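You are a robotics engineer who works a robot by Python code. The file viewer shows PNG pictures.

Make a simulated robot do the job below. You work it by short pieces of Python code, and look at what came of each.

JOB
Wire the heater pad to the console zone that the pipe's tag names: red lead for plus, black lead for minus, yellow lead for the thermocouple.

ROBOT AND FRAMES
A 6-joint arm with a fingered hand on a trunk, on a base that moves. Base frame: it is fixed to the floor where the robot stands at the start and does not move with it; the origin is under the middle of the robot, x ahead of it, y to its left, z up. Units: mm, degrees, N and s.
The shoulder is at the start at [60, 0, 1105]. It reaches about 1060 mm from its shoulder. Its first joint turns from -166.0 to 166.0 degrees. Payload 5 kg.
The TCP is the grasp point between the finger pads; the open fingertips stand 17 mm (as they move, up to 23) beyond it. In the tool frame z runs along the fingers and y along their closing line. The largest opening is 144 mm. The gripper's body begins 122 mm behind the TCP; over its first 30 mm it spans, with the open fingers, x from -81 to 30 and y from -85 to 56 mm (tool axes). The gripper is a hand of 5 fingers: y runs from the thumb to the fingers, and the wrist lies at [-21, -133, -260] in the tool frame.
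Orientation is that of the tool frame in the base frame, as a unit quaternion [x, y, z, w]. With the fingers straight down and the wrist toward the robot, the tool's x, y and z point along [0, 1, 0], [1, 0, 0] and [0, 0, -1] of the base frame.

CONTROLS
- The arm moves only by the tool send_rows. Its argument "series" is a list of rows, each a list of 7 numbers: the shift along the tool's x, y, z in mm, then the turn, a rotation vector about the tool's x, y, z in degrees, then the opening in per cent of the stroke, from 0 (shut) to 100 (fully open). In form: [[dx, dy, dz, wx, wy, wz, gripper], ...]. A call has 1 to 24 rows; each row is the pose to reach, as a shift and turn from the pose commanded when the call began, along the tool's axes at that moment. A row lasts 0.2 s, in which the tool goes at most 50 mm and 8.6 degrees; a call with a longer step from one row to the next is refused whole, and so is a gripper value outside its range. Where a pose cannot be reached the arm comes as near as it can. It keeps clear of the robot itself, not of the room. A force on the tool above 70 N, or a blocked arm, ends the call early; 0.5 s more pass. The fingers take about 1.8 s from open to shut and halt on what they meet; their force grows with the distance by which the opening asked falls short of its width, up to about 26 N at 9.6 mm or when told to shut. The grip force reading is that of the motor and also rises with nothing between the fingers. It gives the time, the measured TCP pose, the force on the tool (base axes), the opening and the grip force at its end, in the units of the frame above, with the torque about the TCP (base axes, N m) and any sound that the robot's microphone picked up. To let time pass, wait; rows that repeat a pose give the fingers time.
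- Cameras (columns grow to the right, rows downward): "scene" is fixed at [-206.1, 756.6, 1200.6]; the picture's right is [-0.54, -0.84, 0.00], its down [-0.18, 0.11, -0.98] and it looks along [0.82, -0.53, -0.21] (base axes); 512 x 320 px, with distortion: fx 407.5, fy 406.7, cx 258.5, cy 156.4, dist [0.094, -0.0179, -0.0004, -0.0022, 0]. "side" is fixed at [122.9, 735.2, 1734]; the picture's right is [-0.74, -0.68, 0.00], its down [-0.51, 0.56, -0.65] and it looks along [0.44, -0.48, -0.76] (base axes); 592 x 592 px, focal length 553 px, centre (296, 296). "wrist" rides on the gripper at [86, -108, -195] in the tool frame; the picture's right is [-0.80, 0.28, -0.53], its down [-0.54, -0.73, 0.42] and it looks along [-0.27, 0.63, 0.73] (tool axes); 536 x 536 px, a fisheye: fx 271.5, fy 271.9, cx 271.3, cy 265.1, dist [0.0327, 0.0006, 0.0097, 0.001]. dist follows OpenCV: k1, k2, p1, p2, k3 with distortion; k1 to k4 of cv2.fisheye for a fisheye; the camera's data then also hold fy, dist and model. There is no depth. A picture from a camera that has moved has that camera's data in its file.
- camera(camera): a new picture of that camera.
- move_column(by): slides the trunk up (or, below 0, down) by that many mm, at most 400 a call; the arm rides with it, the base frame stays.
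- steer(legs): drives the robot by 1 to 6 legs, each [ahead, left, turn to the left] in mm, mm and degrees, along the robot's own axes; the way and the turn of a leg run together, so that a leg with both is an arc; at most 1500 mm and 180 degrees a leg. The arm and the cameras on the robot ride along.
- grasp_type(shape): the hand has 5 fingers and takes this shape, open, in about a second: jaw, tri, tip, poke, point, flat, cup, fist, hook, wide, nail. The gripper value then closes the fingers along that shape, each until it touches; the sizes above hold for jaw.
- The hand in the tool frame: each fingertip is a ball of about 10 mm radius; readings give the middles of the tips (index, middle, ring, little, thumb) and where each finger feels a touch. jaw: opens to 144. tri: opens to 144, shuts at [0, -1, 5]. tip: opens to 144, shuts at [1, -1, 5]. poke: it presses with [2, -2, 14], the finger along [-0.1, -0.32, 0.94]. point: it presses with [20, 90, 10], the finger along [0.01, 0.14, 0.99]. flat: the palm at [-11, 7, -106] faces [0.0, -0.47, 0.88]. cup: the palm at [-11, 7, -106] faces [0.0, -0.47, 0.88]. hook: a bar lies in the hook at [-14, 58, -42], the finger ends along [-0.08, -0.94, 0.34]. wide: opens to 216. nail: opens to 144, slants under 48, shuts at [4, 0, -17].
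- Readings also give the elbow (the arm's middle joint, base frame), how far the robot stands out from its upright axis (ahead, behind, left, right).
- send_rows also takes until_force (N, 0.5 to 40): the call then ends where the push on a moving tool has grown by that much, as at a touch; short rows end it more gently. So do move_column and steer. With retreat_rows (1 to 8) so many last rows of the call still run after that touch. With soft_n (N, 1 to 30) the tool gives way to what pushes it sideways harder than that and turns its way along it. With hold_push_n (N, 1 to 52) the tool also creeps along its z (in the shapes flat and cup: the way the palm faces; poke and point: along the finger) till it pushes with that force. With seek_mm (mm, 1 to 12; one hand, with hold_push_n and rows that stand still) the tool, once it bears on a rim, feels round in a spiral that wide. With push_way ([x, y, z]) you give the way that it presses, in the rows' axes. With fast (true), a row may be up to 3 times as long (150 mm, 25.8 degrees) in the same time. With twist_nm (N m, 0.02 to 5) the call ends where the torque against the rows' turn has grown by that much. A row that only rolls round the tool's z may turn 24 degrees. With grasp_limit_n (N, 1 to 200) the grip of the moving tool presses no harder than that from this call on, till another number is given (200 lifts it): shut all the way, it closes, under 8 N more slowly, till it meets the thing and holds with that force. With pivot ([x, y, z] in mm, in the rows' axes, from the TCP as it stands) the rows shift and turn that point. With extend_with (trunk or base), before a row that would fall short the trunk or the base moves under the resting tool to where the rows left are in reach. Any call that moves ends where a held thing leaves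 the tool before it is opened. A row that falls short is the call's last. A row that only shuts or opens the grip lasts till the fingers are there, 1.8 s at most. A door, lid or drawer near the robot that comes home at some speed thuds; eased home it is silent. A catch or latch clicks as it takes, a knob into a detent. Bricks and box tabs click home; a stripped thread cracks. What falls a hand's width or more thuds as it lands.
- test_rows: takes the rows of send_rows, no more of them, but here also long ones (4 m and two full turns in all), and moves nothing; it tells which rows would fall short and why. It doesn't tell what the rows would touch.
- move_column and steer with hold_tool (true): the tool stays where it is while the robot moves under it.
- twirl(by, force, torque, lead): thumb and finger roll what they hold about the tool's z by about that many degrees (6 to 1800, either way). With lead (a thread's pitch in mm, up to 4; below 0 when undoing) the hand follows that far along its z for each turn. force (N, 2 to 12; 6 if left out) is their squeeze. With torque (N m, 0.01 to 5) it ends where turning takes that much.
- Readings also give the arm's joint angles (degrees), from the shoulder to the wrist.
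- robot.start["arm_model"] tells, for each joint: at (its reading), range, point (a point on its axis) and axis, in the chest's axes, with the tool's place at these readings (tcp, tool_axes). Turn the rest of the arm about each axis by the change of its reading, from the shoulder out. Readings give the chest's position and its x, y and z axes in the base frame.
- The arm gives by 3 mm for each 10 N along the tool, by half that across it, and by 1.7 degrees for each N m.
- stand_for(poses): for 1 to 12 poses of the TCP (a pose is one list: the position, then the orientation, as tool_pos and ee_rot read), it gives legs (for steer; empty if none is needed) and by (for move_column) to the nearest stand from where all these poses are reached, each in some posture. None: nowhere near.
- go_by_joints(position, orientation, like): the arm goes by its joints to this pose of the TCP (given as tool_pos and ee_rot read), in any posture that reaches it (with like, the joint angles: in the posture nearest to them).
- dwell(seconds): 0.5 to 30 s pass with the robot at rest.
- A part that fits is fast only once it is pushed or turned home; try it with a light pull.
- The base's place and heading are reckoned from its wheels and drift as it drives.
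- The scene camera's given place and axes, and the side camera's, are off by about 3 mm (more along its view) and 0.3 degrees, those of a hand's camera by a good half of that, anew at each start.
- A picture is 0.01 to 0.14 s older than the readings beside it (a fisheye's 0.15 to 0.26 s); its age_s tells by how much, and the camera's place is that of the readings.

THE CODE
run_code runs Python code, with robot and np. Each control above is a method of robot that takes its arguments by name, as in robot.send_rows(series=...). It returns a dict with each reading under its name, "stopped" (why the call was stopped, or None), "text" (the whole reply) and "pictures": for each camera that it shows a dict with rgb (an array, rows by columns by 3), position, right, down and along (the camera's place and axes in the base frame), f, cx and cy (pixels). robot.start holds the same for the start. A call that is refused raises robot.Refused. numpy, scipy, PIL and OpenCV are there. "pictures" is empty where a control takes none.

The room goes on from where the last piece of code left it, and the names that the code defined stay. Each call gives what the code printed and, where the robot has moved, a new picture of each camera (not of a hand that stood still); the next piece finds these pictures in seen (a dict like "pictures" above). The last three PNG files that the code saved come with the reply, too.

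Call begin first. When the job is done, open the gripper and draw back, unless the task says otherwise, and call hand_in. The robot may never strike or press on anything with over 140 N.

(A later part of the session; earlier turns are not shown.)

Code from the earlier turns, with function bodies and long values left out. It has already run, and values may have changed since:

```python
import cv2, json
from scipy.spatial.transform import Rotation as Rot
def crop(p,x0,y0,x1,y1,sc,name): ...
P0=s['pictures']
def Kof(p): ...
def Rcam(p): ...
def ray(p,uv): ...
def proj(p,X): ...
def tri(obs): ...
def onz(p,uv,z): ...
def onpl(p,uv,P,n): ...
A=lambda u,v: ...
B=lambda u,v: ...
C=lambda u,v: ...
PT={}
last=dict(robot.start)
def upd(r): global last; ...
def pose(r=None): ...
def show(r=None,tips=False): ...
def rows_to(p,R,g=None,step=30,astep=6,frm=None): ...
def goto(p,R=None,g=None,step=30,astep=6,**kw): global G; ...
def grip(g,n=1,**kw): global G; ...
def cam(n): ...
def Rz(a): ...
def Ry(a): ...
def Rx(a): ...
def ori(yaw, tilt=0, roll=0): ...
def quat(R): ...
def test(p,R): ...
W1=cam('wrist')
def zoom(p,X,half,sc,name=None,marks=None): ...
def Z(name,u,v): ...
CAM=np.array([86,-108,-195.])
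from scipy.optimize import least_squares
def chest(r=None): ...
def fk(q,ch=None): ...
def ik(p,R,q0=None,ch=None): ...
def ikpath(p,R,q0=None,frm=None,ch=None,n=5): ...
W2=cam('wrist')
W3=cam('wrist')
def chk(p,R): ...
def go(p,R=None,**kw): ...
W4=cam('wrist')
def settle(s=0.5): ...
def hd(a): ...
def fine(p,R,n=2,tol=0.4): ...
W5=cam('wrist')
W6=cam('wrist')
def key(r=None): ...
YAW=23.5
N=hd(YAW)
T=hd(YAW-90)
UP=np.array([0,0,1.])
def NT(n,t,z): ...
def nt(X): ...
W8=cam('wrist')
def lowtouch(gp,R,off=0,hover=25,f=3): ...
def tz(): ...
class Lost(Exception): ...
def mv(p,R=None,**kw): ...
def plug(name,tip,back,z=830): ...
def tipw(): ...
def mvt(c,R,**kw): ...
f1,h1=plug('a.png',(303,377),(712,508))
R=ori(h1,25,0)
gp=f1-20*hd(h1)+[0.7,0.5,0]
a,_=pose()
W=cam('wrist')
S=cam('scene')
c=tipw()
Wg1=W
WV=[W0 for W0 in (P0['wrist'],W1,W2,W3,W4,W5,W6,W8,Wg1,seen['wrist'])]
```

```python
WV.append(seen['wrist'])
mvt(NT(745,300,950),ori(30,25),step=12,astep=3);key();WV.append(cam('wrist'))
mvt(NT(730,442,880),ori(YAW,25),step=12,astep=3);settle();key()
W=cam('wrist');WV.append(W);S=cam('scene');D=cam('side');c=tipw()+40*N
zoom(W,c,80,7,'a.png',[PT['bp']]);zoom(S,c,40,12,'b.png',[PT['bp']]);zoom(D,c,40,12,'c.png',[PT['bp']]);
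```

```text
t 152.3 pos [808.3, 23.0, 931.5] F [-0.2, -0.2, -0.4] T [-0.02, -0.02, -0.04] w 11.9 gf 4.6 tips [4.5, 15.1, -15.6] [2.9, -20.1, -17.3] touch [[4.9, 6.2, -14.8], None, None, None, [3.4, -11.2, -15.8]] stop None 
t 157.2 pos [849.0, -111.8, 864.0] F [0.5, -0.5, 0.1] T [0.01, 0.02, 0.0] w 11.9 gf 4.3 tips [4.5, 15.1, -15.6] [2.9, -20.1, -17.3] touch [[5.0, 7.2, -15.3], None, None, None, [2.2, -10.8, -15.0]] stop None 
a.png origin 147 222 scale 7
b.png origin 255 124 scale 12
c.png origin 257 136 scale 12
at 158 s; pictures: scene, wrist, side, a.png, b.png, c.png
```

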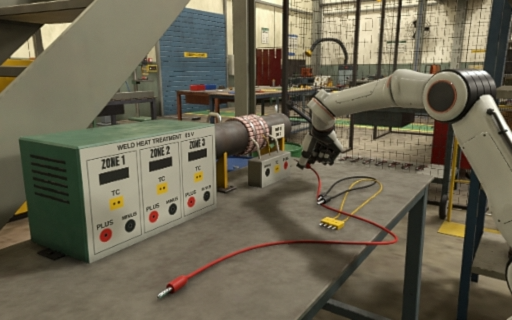

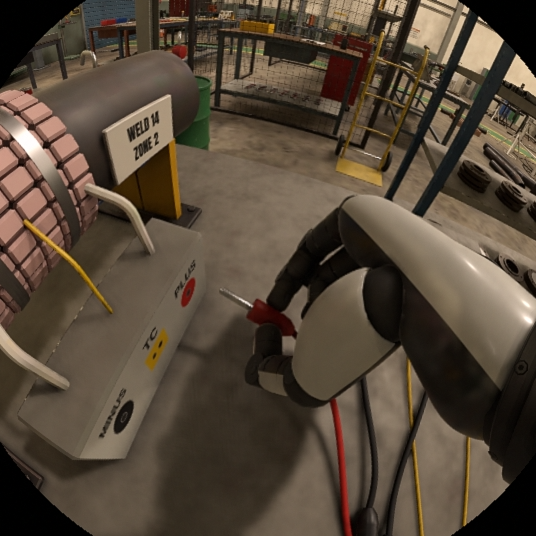

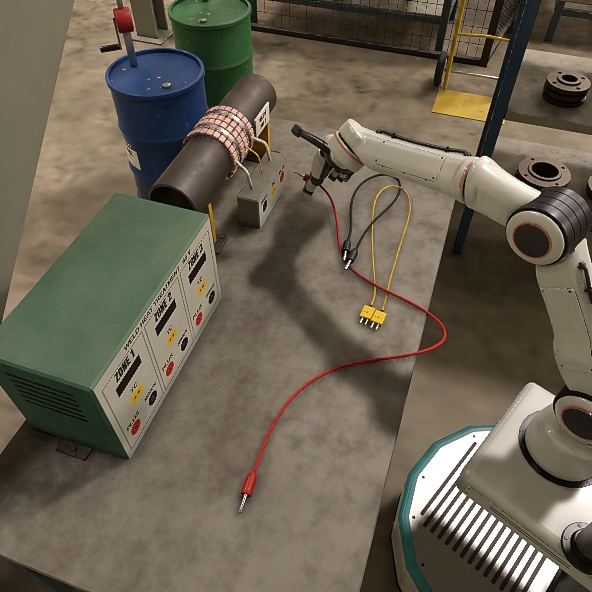

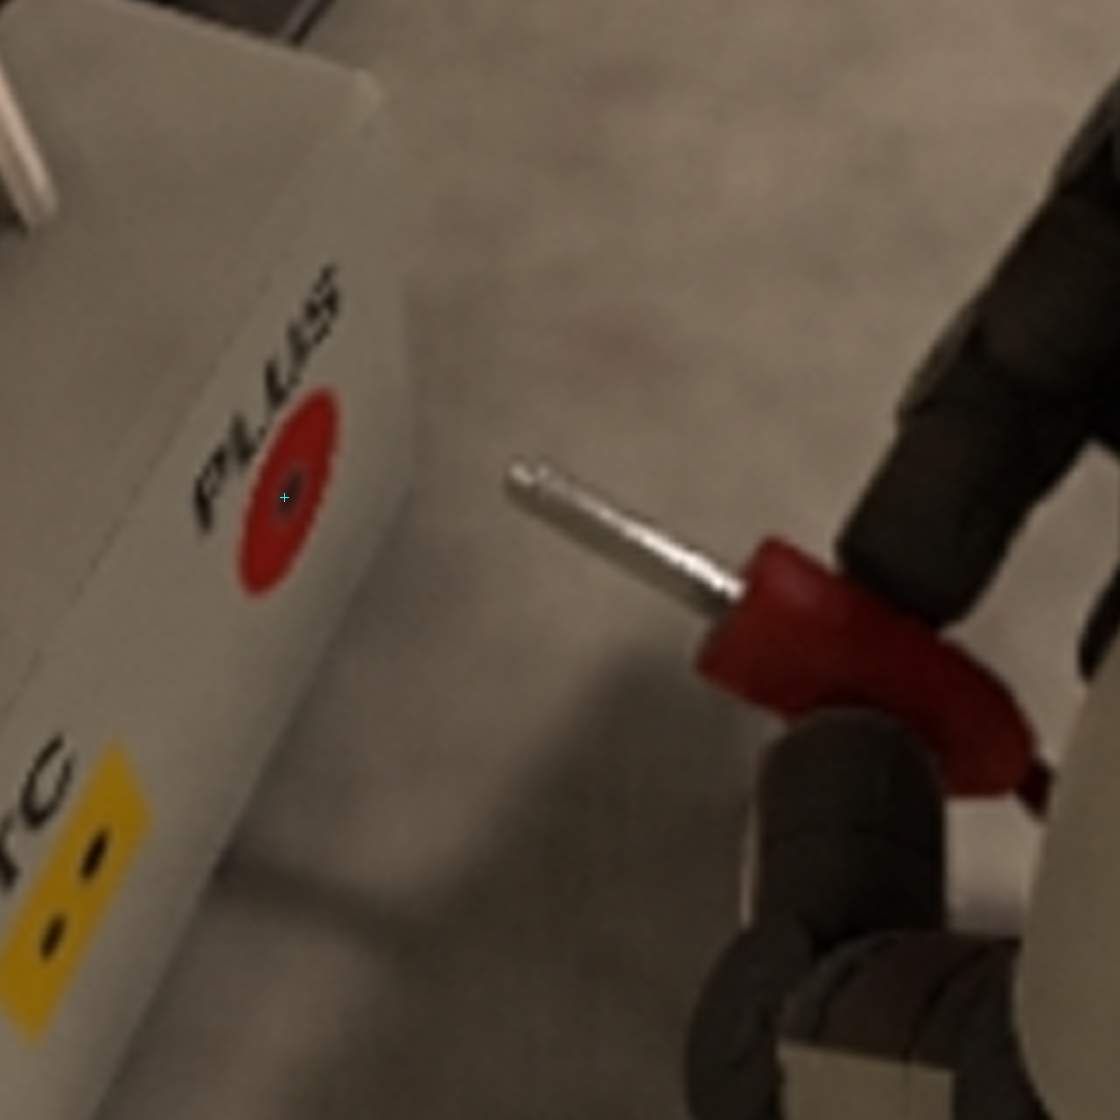

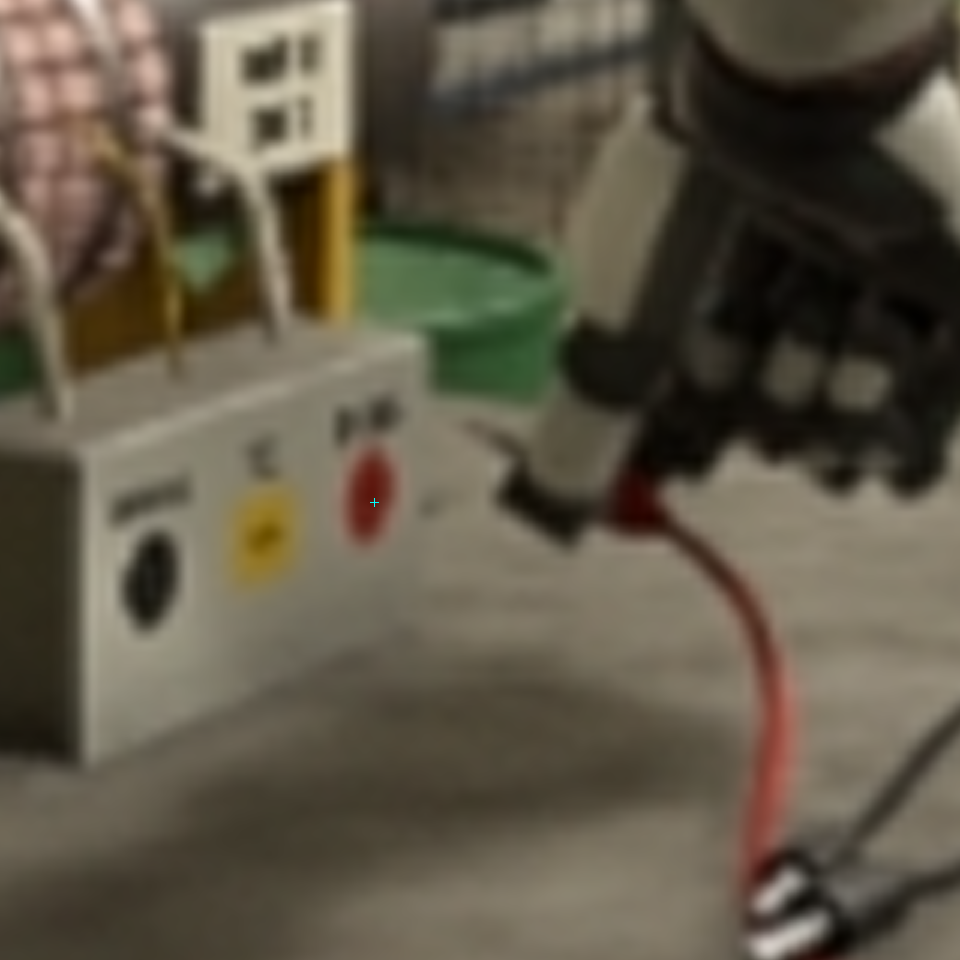

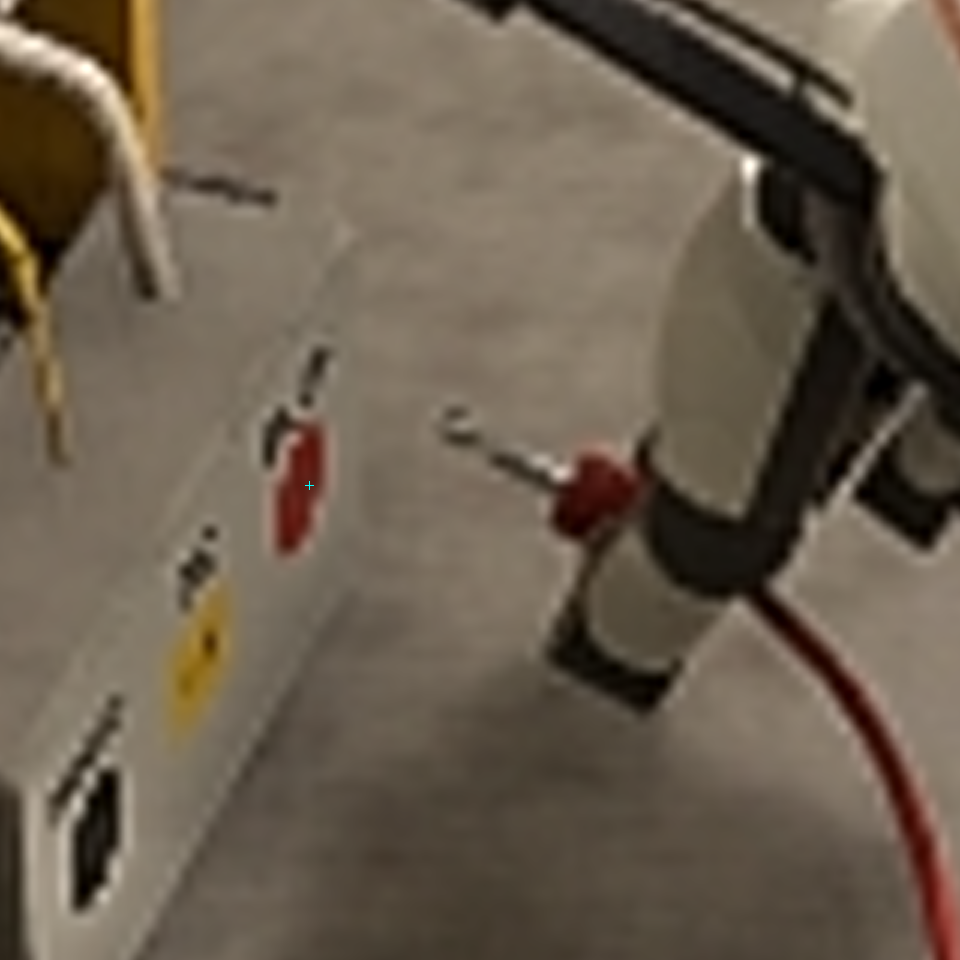

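```python
def blob(p,X,kind):
    # rectify the panel round X, find the colour patch, return its centre as a pixel
    s=np.arange(-26,26.01,0.5);tt,zz=np.meshgrid(s,-s)
    Pw=X[None,:]+tt.reshape(-1,1)*T+zz.reshape(-1,1)*UP
    c=(X-p['position'])@Rcam(p)
    if c[2]/np.linalg.norm(c)<0.55: return None
    d=(X-p['position']);d=d/np.linalg.norm(d)
    if d@N<0.2: return None
    uv=proj(p,Pw);h,w=p['rgb'].shape[:2]
    if uv.min()<2 or uv[:,0].max()>w-3 or uv[:,1].max()>h-3: return None
    im=cv2.remap(p['rgb'],uv[:,0].reshape(tt.shape).astype('f4'),uv[:,1].reshape(tt.shape).astype('f4'),cv2.INTER_LINEAR).astype(float)
    r,g,b=im[...,0],im[...,1],im[...,2]
    f=(r-g) if kind=='p' else (g-b)
    bg=np.median(np.r_[f[0],f[-1],f[:,0],f[:,-1]]);hi=np.percentile(f,92)
    if hi-bg<25: return None
    m=(f>(hi+bg)/2).astype('u1')
    cs,_=cv2.findContours(m,cv2.RETR_EXTERNAL,cv2.CHAIN_APPROX_NONE)
    if not cs: return None
    m2=np.zeros_like(m);cv2.drawContours(m2,[max(cs,key=cv2.contourArea)],-1,1,-1)
    ar=m2.sum()/4
    return X+tt[m2>0].mean()*T+zz[m2>0].mean()*UP,ar
names=['z1p','z2p','z3p','bp','z1t','z2t','z3t','bt']
views=[('w',v) for v in WV]+[('s',P0['scene']),('d',P0['side'])]
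OBS=[]
for i,(k,v) in enumerate(views):
    out=[]
    for nme in names:
        b=blob(v,PT[nme],nme[-1])
        if b: out.append((nme,int(b[1])));OBS.append((i,nme,proj(v,b[0]),b[1]))
    print(i,k,out)
```

```text
0 w [('z3p', 681), ('bp', 682), ('z3t', 811), ('bt', 821)]
1 w [('bp', 621), ('bt', 770)]
2 w [('z3p', 627), ('bp', 444), ('z3t', 765), ('bt', 795)]
3 w [('z3p', 629), ('bp', 661), ('z3t', 780), ('bt', 805)]
4 w [('z1p', 633), ('z1t', 770), ('z3t', 779)]
5 w [('z1p', 325), ('z1t', 290), ('z2t', 322)]
6 w [('z1p', 432), ('z3p', 310), ('z1t', 563), ('z2t', 771)]
7 w [('z1p', 642), ('z1t', 772), ('z3t', 320)]
8 w [('z1p', 632), ('z1t', 769), ('z2t', 786)]
9 w [('z2p', 633), ('z3p', 661), ('bp', 504), ('z2t', 781), ('z3t', 795), ('bt', 564)]
10 w [('z3p', 659), ('z3t', 785)]
11 w [('bp', 763), ('bt', 849)]
12 w [('bp', 622), ('bt', 766)]
13 s [('z1p', 627), ('z2p', 636), ('z3p', 650), ('bp', 747), ('z1t', 776), ('z2t', 778), ('z3t', 793), ('bt', 838)]
14 d [('z1p', 651), ('z2p', 674), ('z3p', 679), ('bp', 744), ('z1t', 783), ('z2t', 783), ('z3t', 805), ('bt', 823)]
at 158 s; pictures: none, as the robot has not moved
```

```python
OB=[o for o in OBS if ((600<o[3]<760) if o[1][-1]=='p' else (750<o[3]<850)) and not (o[0] in(2,3,9) and o[1][0]=='b')]
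def corr(p,x):
    q=dict(p);R=Rcam(p);q['position']=np.array(p['position'])+R@x[:3];R2=R@Rot.from_rotvec(x[3:6],degrees=True).as_matrix()
    q['right'],q['down'],q['along']=R2.T;return q
def model(x):
    yaw,n0,tc,zc,nb,tb,dzt,pz,dt=x
    n=hd(yaw);t=hd(yaw-90);f=lambda a,b,z:a*n+b*t+z*UP
    M={}
    for i in range(3):
        M[f'z{i+1}t']=f(n0,tc+(i-1)*pz,zc+dzt);M[f'z{i+1}p']=f(n0,tc+(i-1)*pz-dt,zc);M[f'z{i+1}m']=f(n0,tc+(i-1)*pz+dt,zc)
    M['bt']=f(nb,tb,zc);M['bp']=f(nb,tb+2*dt,zc);M['bm']=f(nb,tb-2*dt,zc)
    return M
def res(x):
    M=model(x[:9]);o=[]
    for i,nme,uv,ar in OB:
        k,v=views[i];cx={'w':x[9:15],'s':x[15:21],'d':x[21:27]}[k]
        o+=list((proj(corr(v,cx),M[nme])-uv)/0.3)
    o+=list(x[9:12]/1.7)+list(x[12:15]/.17)+list(x[15:18]/3)+list(x[18:21]/.3)+list(x[21:24]/3)+list(x[24:27]/.3)
    return np.array(o)
x0=np.r_[23.5,811,-135,866,811,383,60,125,30,np.zeros(18)]
sol=least_squares(res,x0,loss='soft_l1');xs=sol.x
np.set_printoptions(precision=2)
print(xs[:9],xs[9:15],xs[15:21],xs[21:27],sep='\n')
rr=res(xs)[:2*len(OB)].reshape(-1,2)*.3
for o,r in zip(OB,rr): print(o[0],o[1],r,end=' | ')
SK=model(xs[:9]);print({k:nt(v) for k,v in SK.items()})
```

```text
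[  23.49  808.7  -134.47  865.21  809.99  384.52   59.79  124.98   30.02]
[-0.18  0.45 -0.44 -0.    0.06 -0.11]
[ 1.49  0.54  0.92 -0.19  0.03  0.03]
[ 2.17 -0.64  2.84 -0.02  0.05 -0.19]
0 z3p [0.12 0.12] | 0 bp [0.28 0.01] | 0 z3t [0.12 0.15] | 0 bt [0.26 0.01] | 1 bp [-0.17  0.08] | 1 bt [-0.25  0.14] | 2 z3p [-0.14  0.13] | 2 z3t [ 0.03 -0.  ] | 3 z3p [ 0.1 -0.5] | 3 z3t [ 0.1  -0.44] | 4 z1p [-0.08  0.49] | 4 z1t [0.05 0.72] | 4 z3t [-0.17  0.74] | 6 z2t [-0.42  0.96] | 7 z1p [-0.17  0.26] | 7 z1t [-0.27  0.23] | 8 z1p [ 0.78 -1.09] | 8 z1t [ 0.75 -1.14] | 8 z2t [ 0.97 -1.31] | 9 z2p [-0.15  0.12] | 9 z3p [-0.59 -0.57] | 9 z2t [-0.26  0.03] | 9 z3t [-0.5  -0.77] | 10 z3p [ 0.82 -0.04] | 10 z3t [0.72 0.03] | 11 bt [-0.45 -0.21] | 12 bp [0.1  0.01] | 12 bt [0.12 0.01] | 13 z1p [-0.06 -0.03] | 13 z2p [-0.   -0.02] | 13 z3p [ 0.08 -0.03] | 13 bp [-0.09 -0.01] | 13 z1t [-0.01  0.02] | 13 z2t [0.07 0.02] | 13 z3t [0.12 0.03] | 13 bt [-0.09  0.03] | 14 z1p [-0.08 -0.07] | 14 z2p [-0.04  0.07] | 14 z3p [0.11 0.01] | 14 bp [-0.16  0.09] | 14 z1t [ 0.03 -0.1 ] | 14 z2t [0.02 0.12] | 14 z3t [ 0.19 -0.03] | 14 bt [-0.06 -0.09] | {'z1t': array([ 808.73, -259.35,  925.  ]), 'z1p': array([ 808.73, -289.37,  865.21]), 'z1m': array([ 808.72, -229.33,  865.21]), 'z2t': array([ 808.71, -134.37,  925.  ]), 'z2p': array([ 808.72, -164.39,  865.21]), 'z2m': array([ 808.71, -104.36,  865.21]), 'z3t': array([808.7 ,  -9.39, 925.  ]), 'z3p': array([808.7 , -39.41, 865.21]), 'z3m': array([808.69,  20.62, 865.21]), 'bt': array([809.94, 384.61, 865.21]), 'bp': array([809.94, 444.65, 865.21]), 'bm': array([809.95, 324.58, 865.21])}
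at 158 s; pictures: none, as the robot has not moved
```

```python
np.set_printoptions(precision=1)
XC={'wrist':xs[9:15],'scene':xs[15:21],'side':xs[21:27]}
def cam(n):
    r=robot.camera(camera=n); q=corr(r['pictures'][n],XC[n]); q['pose']=pose(); return q
# camera in tool frame
a,b=pose();Wc=corr(W,XC['wrist']);WT=dict(Wc);WT['position']=b.T@(Wc['position']-a)
for k in('right','down','along'): WT[k]=b.T@Wc[k]
print(WT['position'])
PC=np.array([3.6,-1.9,-15.6])
def dirtool(tilt): return np.array([np.cos(np.radians(tilt)),0,np.sin(np.radians(tilt))])
uv0=(210+(55-3.5)/8,248+(420-3.5)/8)
for L in(48,50,52): print(L,proj(WT,PC+L*dirtool(25)),uv0)
def sph(p,uv,C,L):
    o,d=ray(p,uv);bb=d@(o-C);D=bb*bb-((o-C)@(o-C)-L*L)
    return [o+d*(-bb+s*np.sqrt(max(D,0))) for s in(-1,1)]
tipw_=Z('a.png',510,468);fr=Z('a.png',738,605)
X,r=tri([(Wc,tipw_[1]),(corr(S,XC['scene']),Z('b.png',462,422)[1]),(corr(D,XC['side']),Z('c.png',438,420)[1])])
Xt=b.T@(X-a);print('tri',nt(X),r,Xt,np.linalg.norm(Xt-PC))
d=b@(Xt-PC);print('pitch',np.degrees(np.arcsin(d[2]/np.linalg.norm(d))),'yaw',np.degrees(np.arctan2(d[1],d[0])))
for L in(48,50,52):
  for q in sph(WT,tipw_[1],PC,L):
    d=b@(q-PC);print(L,q,'pitch',np.degrees(np.arcsin(d[2]/L)).round(1),'yaw',np.degrees(np.arctan2(d[1],d[0])).round(1))
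```

```text
[  86.5 -107.1 -194.3]
48 [217.1 299.7] (216.4375, 300.0625)
50 [214.9 298.9] (216.4375, 300.0625)
52 [212.7 298.1] (216.4375, 300.0625)
tri [778.2 443.6 891.5] [array([-0.2, -0.1]), array([ 0.1, -0. ]), array([-0. ,  0.1])] [51.8  2.2 -6. ] 49.27763559529157
pitch 13.940641327196285 yaw 18.10322935316749
48 [52.   1.  -8.3] pitch 17.0 yaw 19.6
48 [52.   1.  -8.3] pitch 17.0 yaw 19.6
50 [ 53.6  -3.9 -16.6] pitch 26.4 yaw 25.6
50 [50.5  5.8  0. ] pitch 6.7 yaw 14.1
52 [ 54.7  -7.6 -23.1] pitch 33.3 yaw 30.6
52 [49.3  9.6  6.5] pitch -0.6 yaw 10.3
at 158 s; pictures: none, as the robot has not moved
```

```python
def rot_to(d,e):
    d=d/np.linalg.norm(d);ax=np.cross(d,e);s=np.linalg.norm(ax)
    return Rot.from_rotvec(ax/max(s,1e-9)*np.arctan2(s,d@e)).as_matrix()
def aim(tip_t,sock,gap,pc=None,Rfix=None):
    pc=PC if pc is None else pc
    a,b=pose();R=Rfix if Rfix is not None else rot_to(b@(tip_t-pc),N)@b
    p=sock-gap*N-R@tip_t
    return p,R
def look3(c,marks,hw=45,hs=22):
    global W,S,D
    W=cam('wrist');S=cam('scene');D=cam('side')
    zoom(W,c,hw,900//(2*hw),'a.png',marks);zoom(S,c,hs,900//(2*hs),'b.png',marks);zoom(D,c,hs,900//(2*hs),'c.png',marks)
PIN=Xt.copy()
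p,R=aim(PIN,SK['bp'],12);print(nt(p+R@CAM))
mv(p,R,step=5,astep=2);fine(p,R);settle();key()
a,b=pose();look3(a+b@PIN,[a+b@PIN,SK['bp']])
```

```text
[ 785.5  336.6 1058.1]
t 164.9 pos [863.4, -113.2, 849.4] F [0.1, -0.2, -0.4] T [-0.01, 0.01, -0.04] w 11.2 gf 4.4 tips [4.5, 15.1, -15.6] [4.2, -19.2, -18.1] touch [[5.2, 6.9, -14.1], None, None, None, [0.6, -10.8, -10.6]] stop None 
a.png origin 175 241 scale 10
b.png origin 267 143 scale 20
c.png origin 265 155 scale 20
at 165 s; pictures: scene, wrist, side, a.png, b.png, c.png
```

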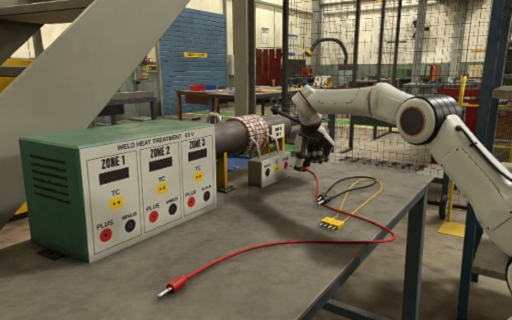

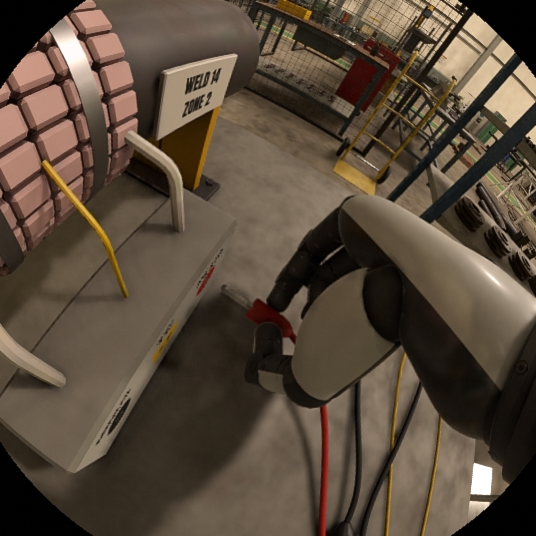

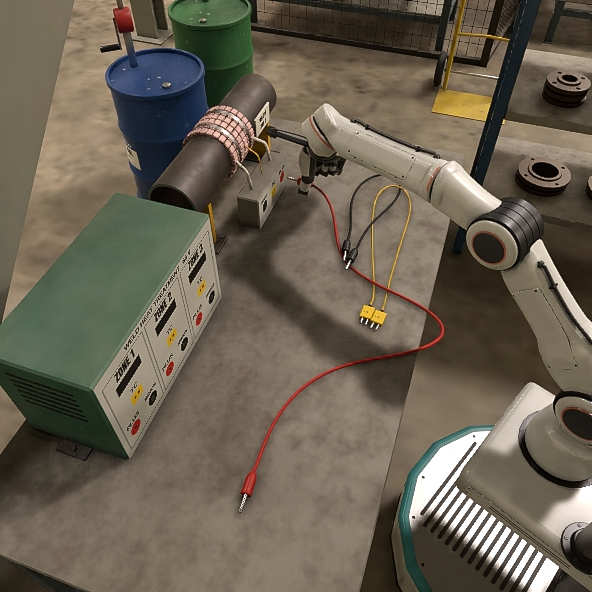

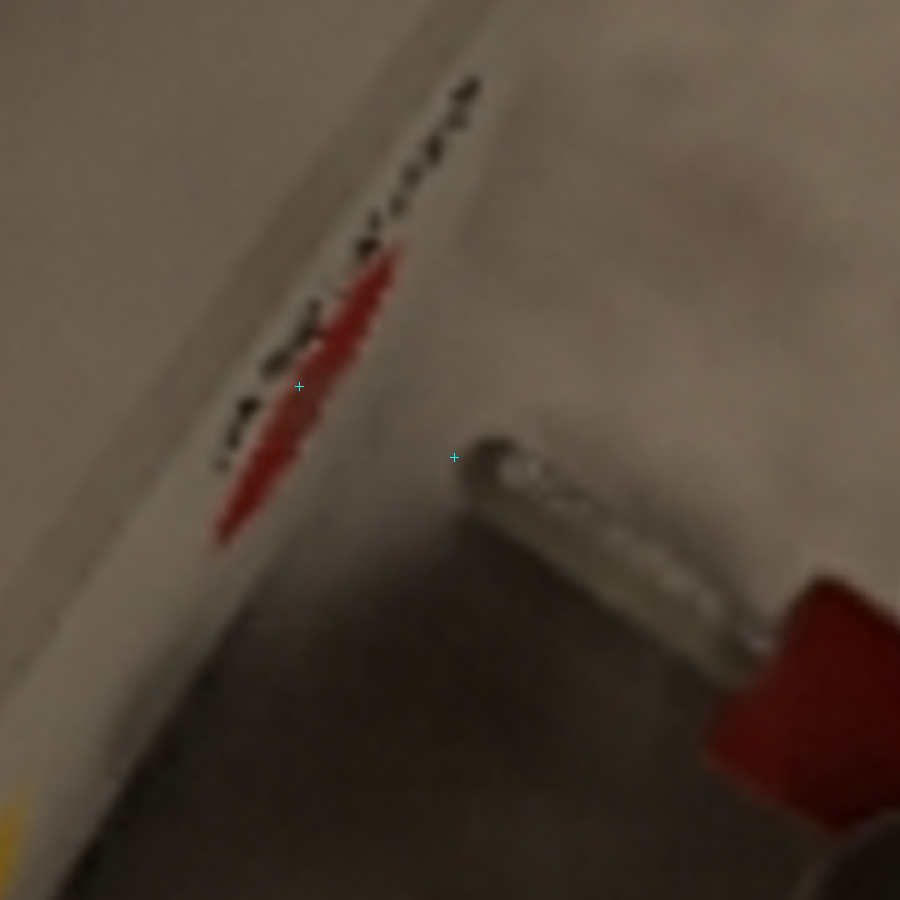

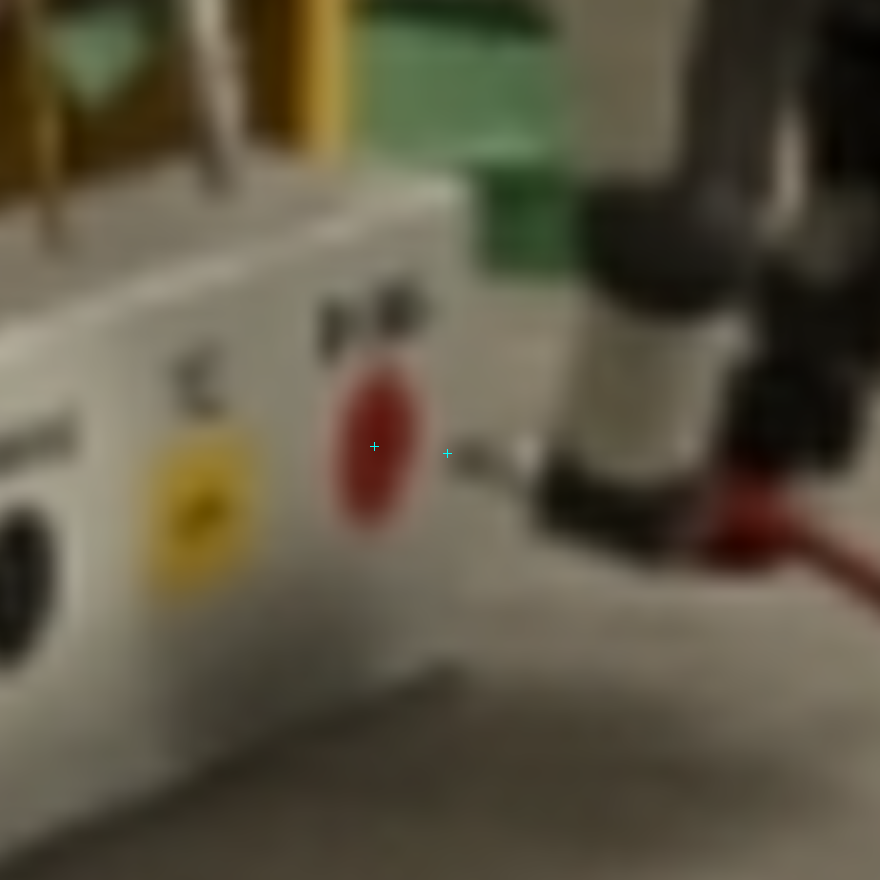

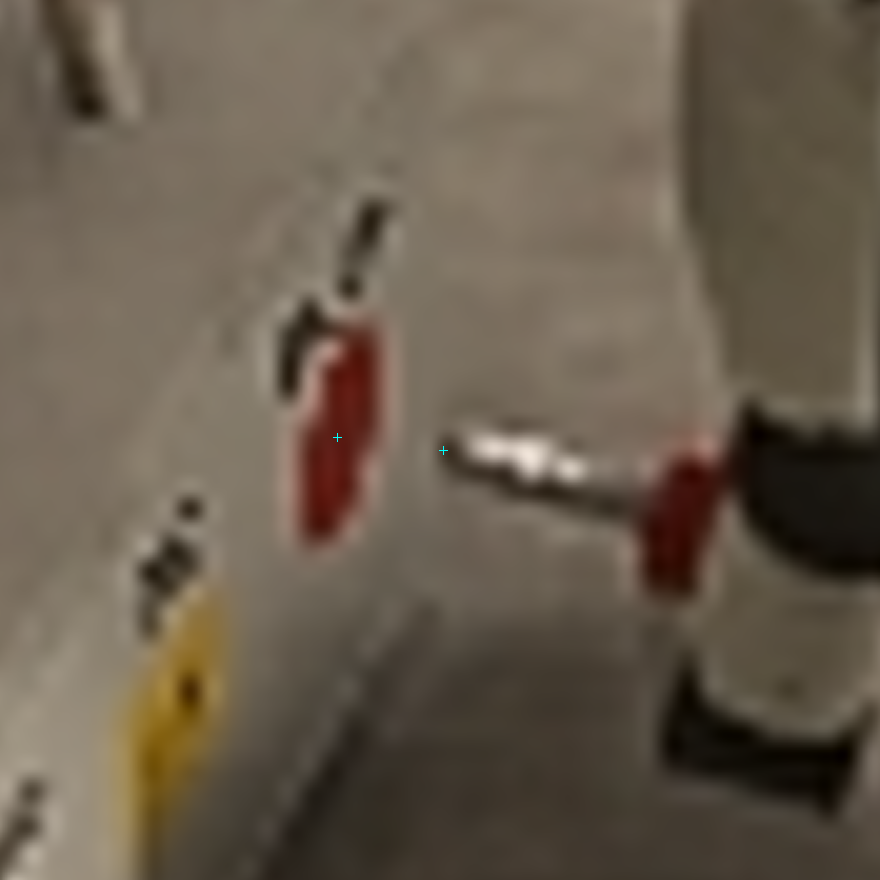

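```python
def pin_fit(obs):
    # obs: list of (zoomname,u,v,s) with s = mm behind the tip
    def f(x):
        d=np.cos(np.radians(x[3]))*hd(x[4])+np.sin(np.radians(x[3]))*UP;o=[]
        for nme,u,v,s_ in obs:
            p,uv=Z(nme,u,v);o+=list(proj(p,x[:3]-s_*d)-uv)
        return np.array(o)
    a,b=pose()
    s=least_squares(f,np.r_[a+b@PIN,0,YAW]);x=s.x
    d=np.cos(np.radians(x[3]))*hd(x[4])+np.sin(np.radians(x[3]))*UP
    print('tip nt',nt(x[:3]),'pitch',x[3].round(1),'yaw',x[4].round(1),'res',s.fun)
    tt=b.T@(x[:3]-a);dt=b.T@d;print('tool tip',tt,'axis at 49',tt-49*dt)
    return tt,dt
tt,dt=pin_fit([('a.png',468,455,0),('a.png',765,662,29.5),('b.png',450,455,0),('b.png',800,532,71),('c.png',442,448,0),('c.png',665,522,29.5)])
```

```text
tip nt [795.6 447.4 864.9] pitch 3.0 yaw 20.0 res [-0.2 -0.1 -0.   0.1  0.1 -0.   0.1  0.1  0.4  0.1  0.  -0.3]
tool tip [50.9  3.2 -5.8] axis at 49 [  2.9  -3.9 -12.6]
at 165 s; pictures: none, as the robot has not moved
```

```python
sk,r_=tri([Z('a.png',308,398),Z('b.png',376,445),Z('c.png',337,437)]);print(nt(sk),r_)
PIN=tt;PCc=tt-49*dt
p,R=aim(PIN,sk,4,PCc)
mv(p,R,step=3,astep=1.5);fine(p,R);settle();key()
a,b=pose();print(nt(a+b@PIN));look3(a+b@PIN,[a+b@PIN,sk])
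```

```text
[809.1 443.8 865.7] [array([-0.5, -0.2]), array([ 0., -0.]), array([0.2, 0.1])]
t 167.8 pos [871.9, -108.8, 854.3] F [1.6, 0.6, -0.7] T [-0.03, 0.02, -0.02] w 11.2 gf 4.6 tips [4.3, 14.7, -16.3] [3.5, -20.1, -18.1] touch [[4.3, 6.6, -13.9], None, None, None, [0.9, -10.5, -12.8]] stop None 
[805.8 443.8 867.3]
a.png origin 175 240 scale 10
b.png origin 264 142 scale 20
c.png origin 261 154 scale 20
at 168 s; pictures: scene, wrist, side, a.png, b.png, c.png
```

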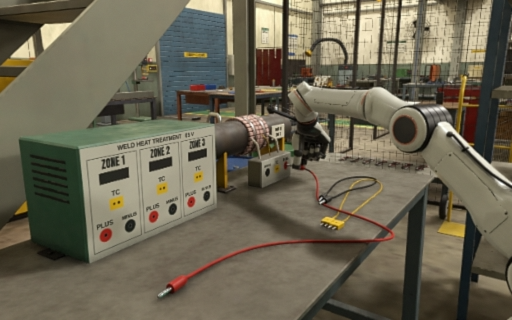

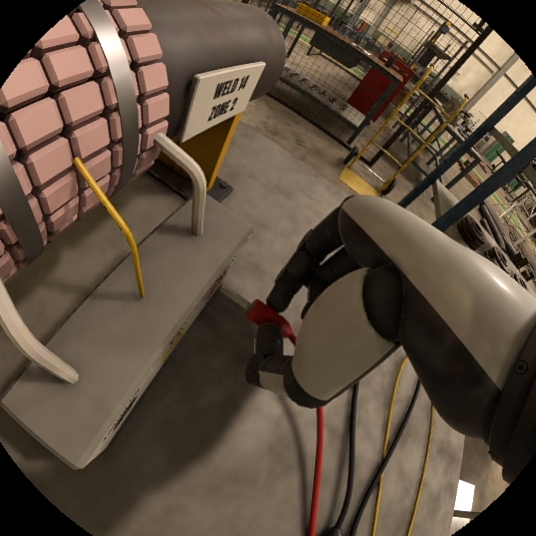

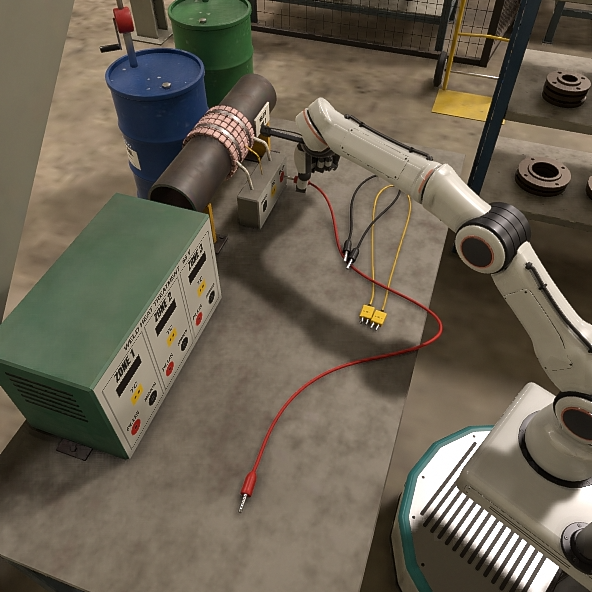

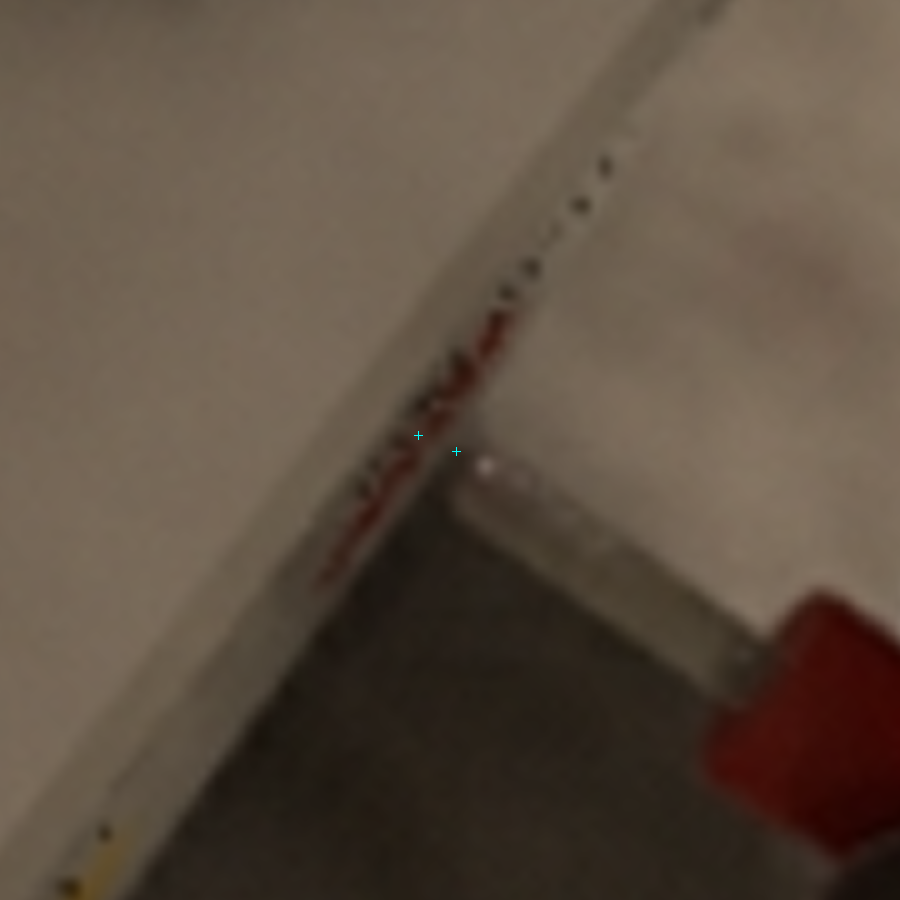

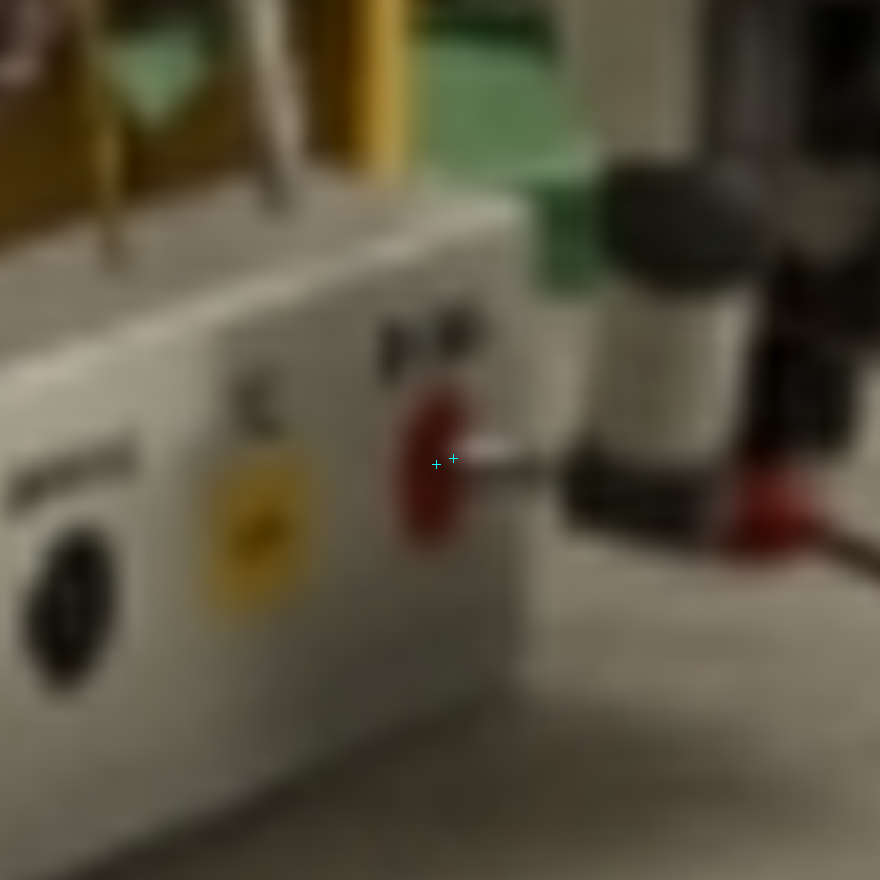

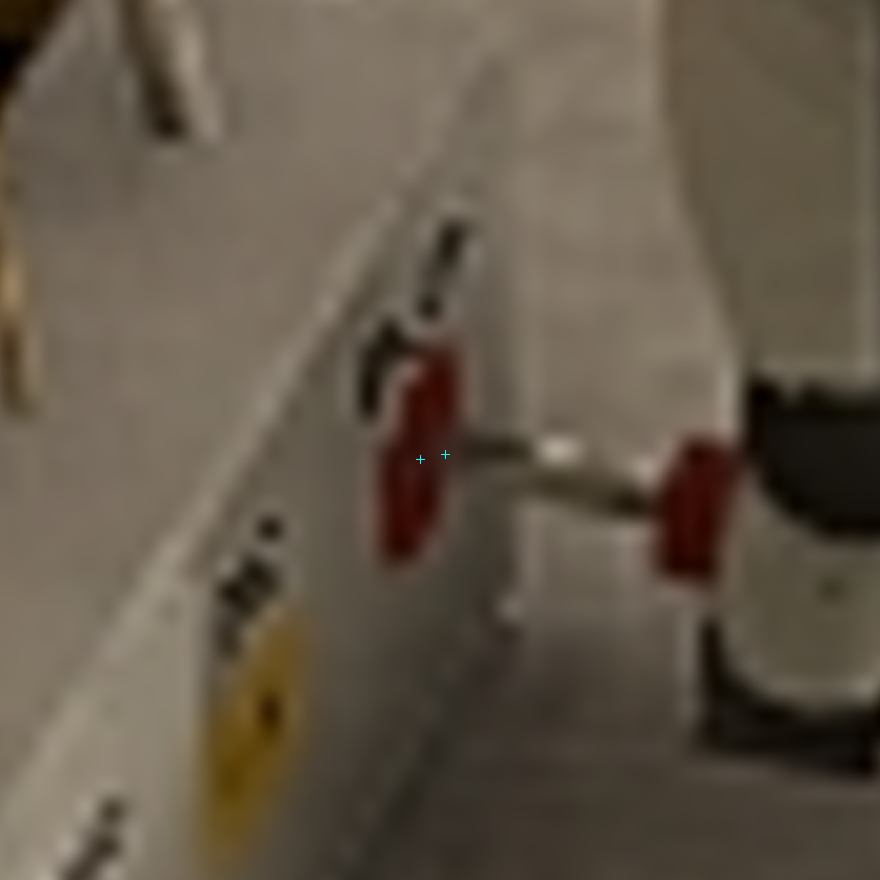

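```python
def rel(d,step=1.0,**kw):
    a,b=pose();return goto(a+np.array(d,float),b,step=step,**kw)
def pinnow():
    a,b=pose();print('pin nt',nt(a+b@PIN),'F nt',nt(np.array(last['wrist_force'])),'gf',last['grasp_force'],'w',last['width'],[l for l in last['text'].split('\n') if 'heard' in l or 'mean' in l])
rel([0,0,-2]);pinnow()
rel(12*N,step=0.7,until_force=2.5);pinnow();key()
a,b=pose();look3(a+b@PIN,[a+b@PIN,sk])
```

```text
pin nt [805.5 444.4 864.5] F nt [-0.2 -0.2 -0.3] gf 4.5 w 11.2 []
pin nt [817.3 442.8 865. ] F nt [ 0.3 -0.7 -1.4] gf 4.1 w 10.6 []
t 172.4 pos [882.0, -103.1, 851.9] F [0.0, 0.8, -1.4] T [-0.02, 0.01, -0.03] w 10.6 gf 4.1 tips [4.1, 15.8, -14.9] [3.6, -18.8, -16.9] touch [[4.8, 6.9, -13.6], None, None, None, [0.7, -11.3, -11.0]] stop None 
a.png origin 174 240 scale 10
b.png origin 261 143 scale 20
c.png origin 256 154 scale 20
at 172 s; pictures: scene, wrist, side, a.png, b.png, c.png
```

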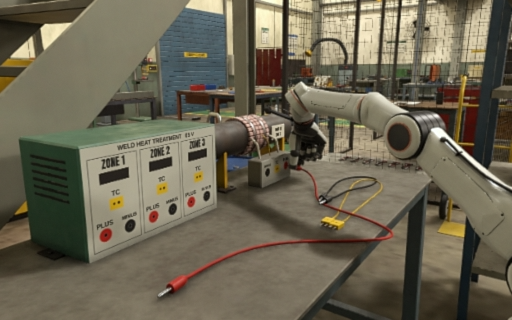

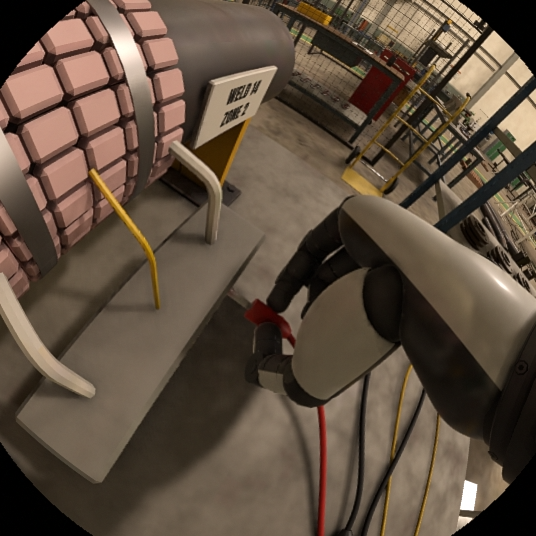

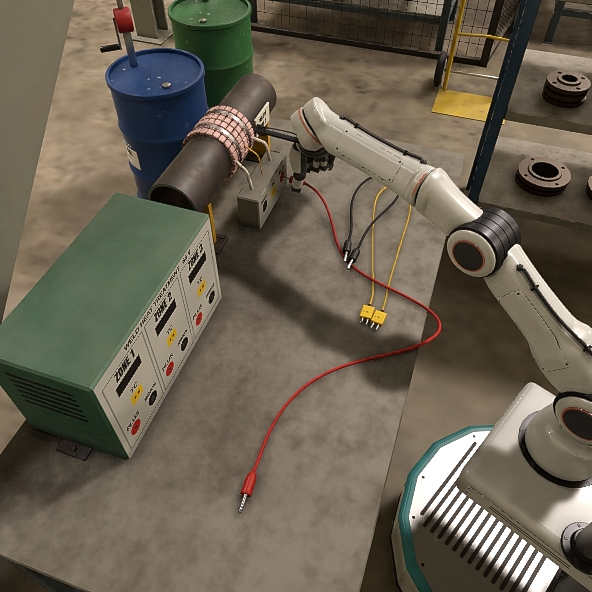

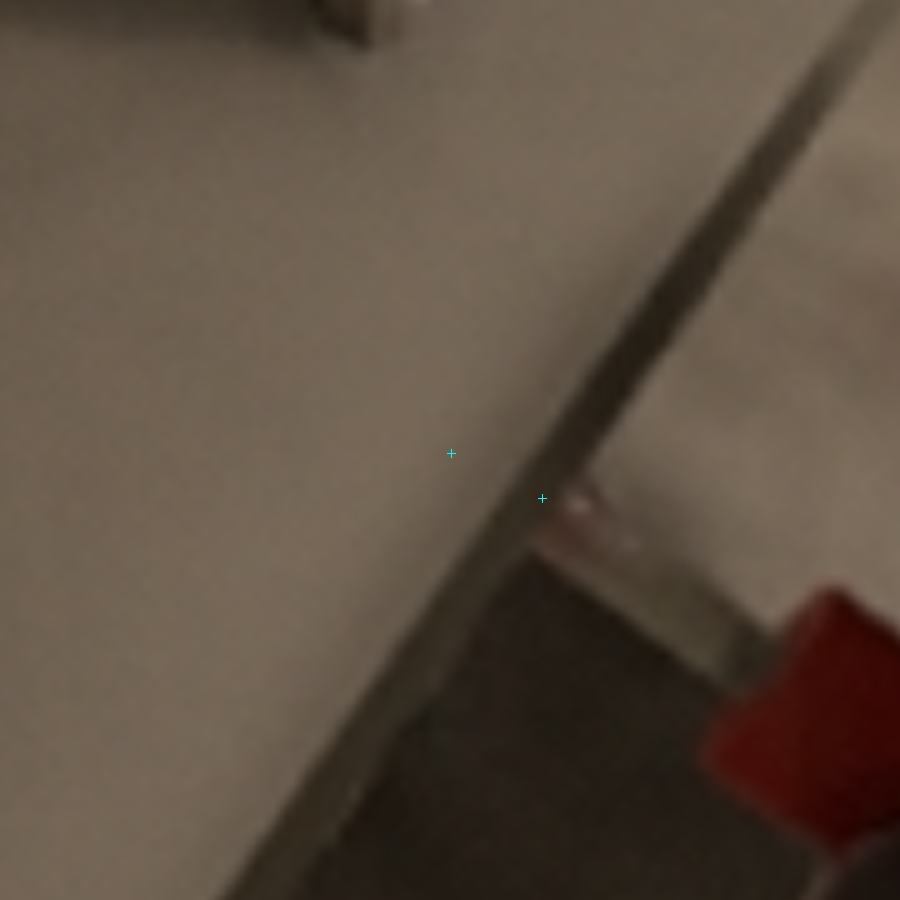

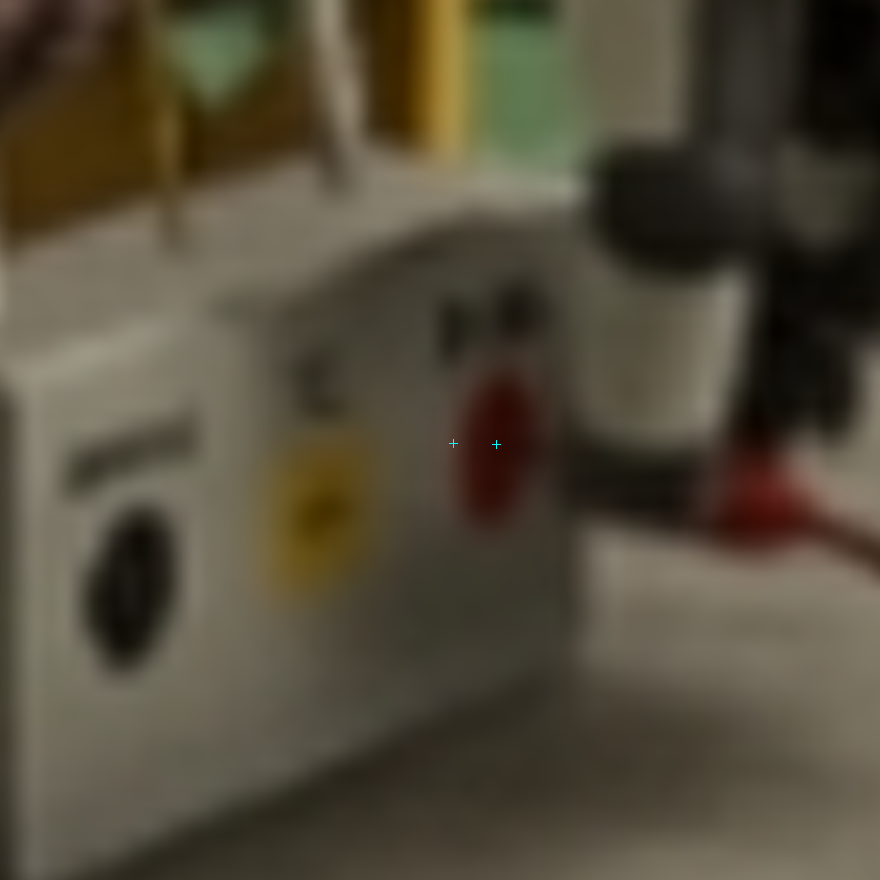

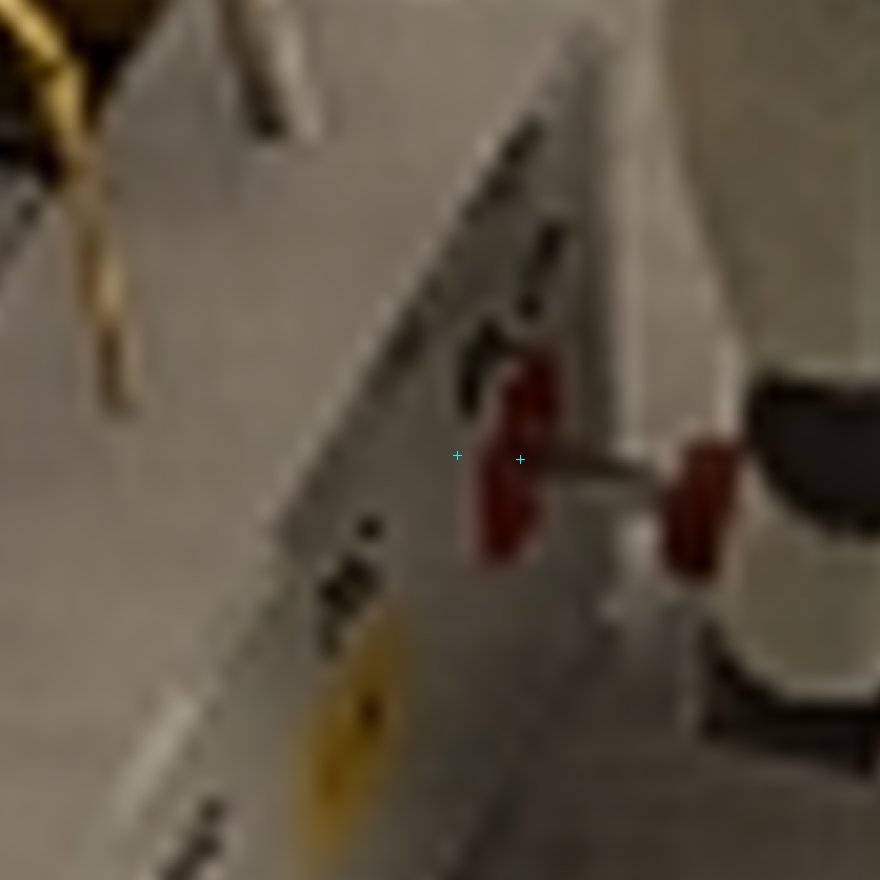

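```python
rel(23*N,step=1,until_force=6);pinnow();key();print(last['text'][-300:])
a,b=pose();look3(sk-15*N,[sk])
```

```text
STOPPED stopped in row 7: the force on the tool changed by as much as was asked; the commanded pose now lies on the row's line, as far along as the tool got
pin nt [821.6 444.2 866.4] F nt [-3.  -0.7 -0.1] gf 9.9 w 10.6 []
t 174.4 pos [886.6, -102.7, 853.2] F [-3.0, -0.5, -0.1] T [-0.01, -0.06, -0.06] w 10.6 gf 9.9 tips [4.0, 13.8, -16.6] [2.2, -19.5, -17.4] touch [[4.8, 6.8, -13.3], None, None, None, [-0.6, -11.3, -11.0]] stop stopped in row 7: the force on the tool changed by as much as was asked; the commanded pose now lies on the row's line, as far along as the tool got 
ut: [933.0, 319.0, 319.0, 319.0]
chest position: [2.7, 0.3, 856.3]
chest axes: [[1.0, 0.0002, -0.0017], [-0.0002, 1.0, -0.0002], [0.0017, 0.0002, 1.0]]
stopped in row 7: the force on the tool changed by as much as was asked; the commanded pose now lies on the row's line, as far along as the tool got
a.png origin 203 260 scale 10
b.png origin 267 143 scale 20
c.png origin 265 156 scale 20
at 174 s; pictures: scene, wrist, side, a.png, b.png, c.png
```

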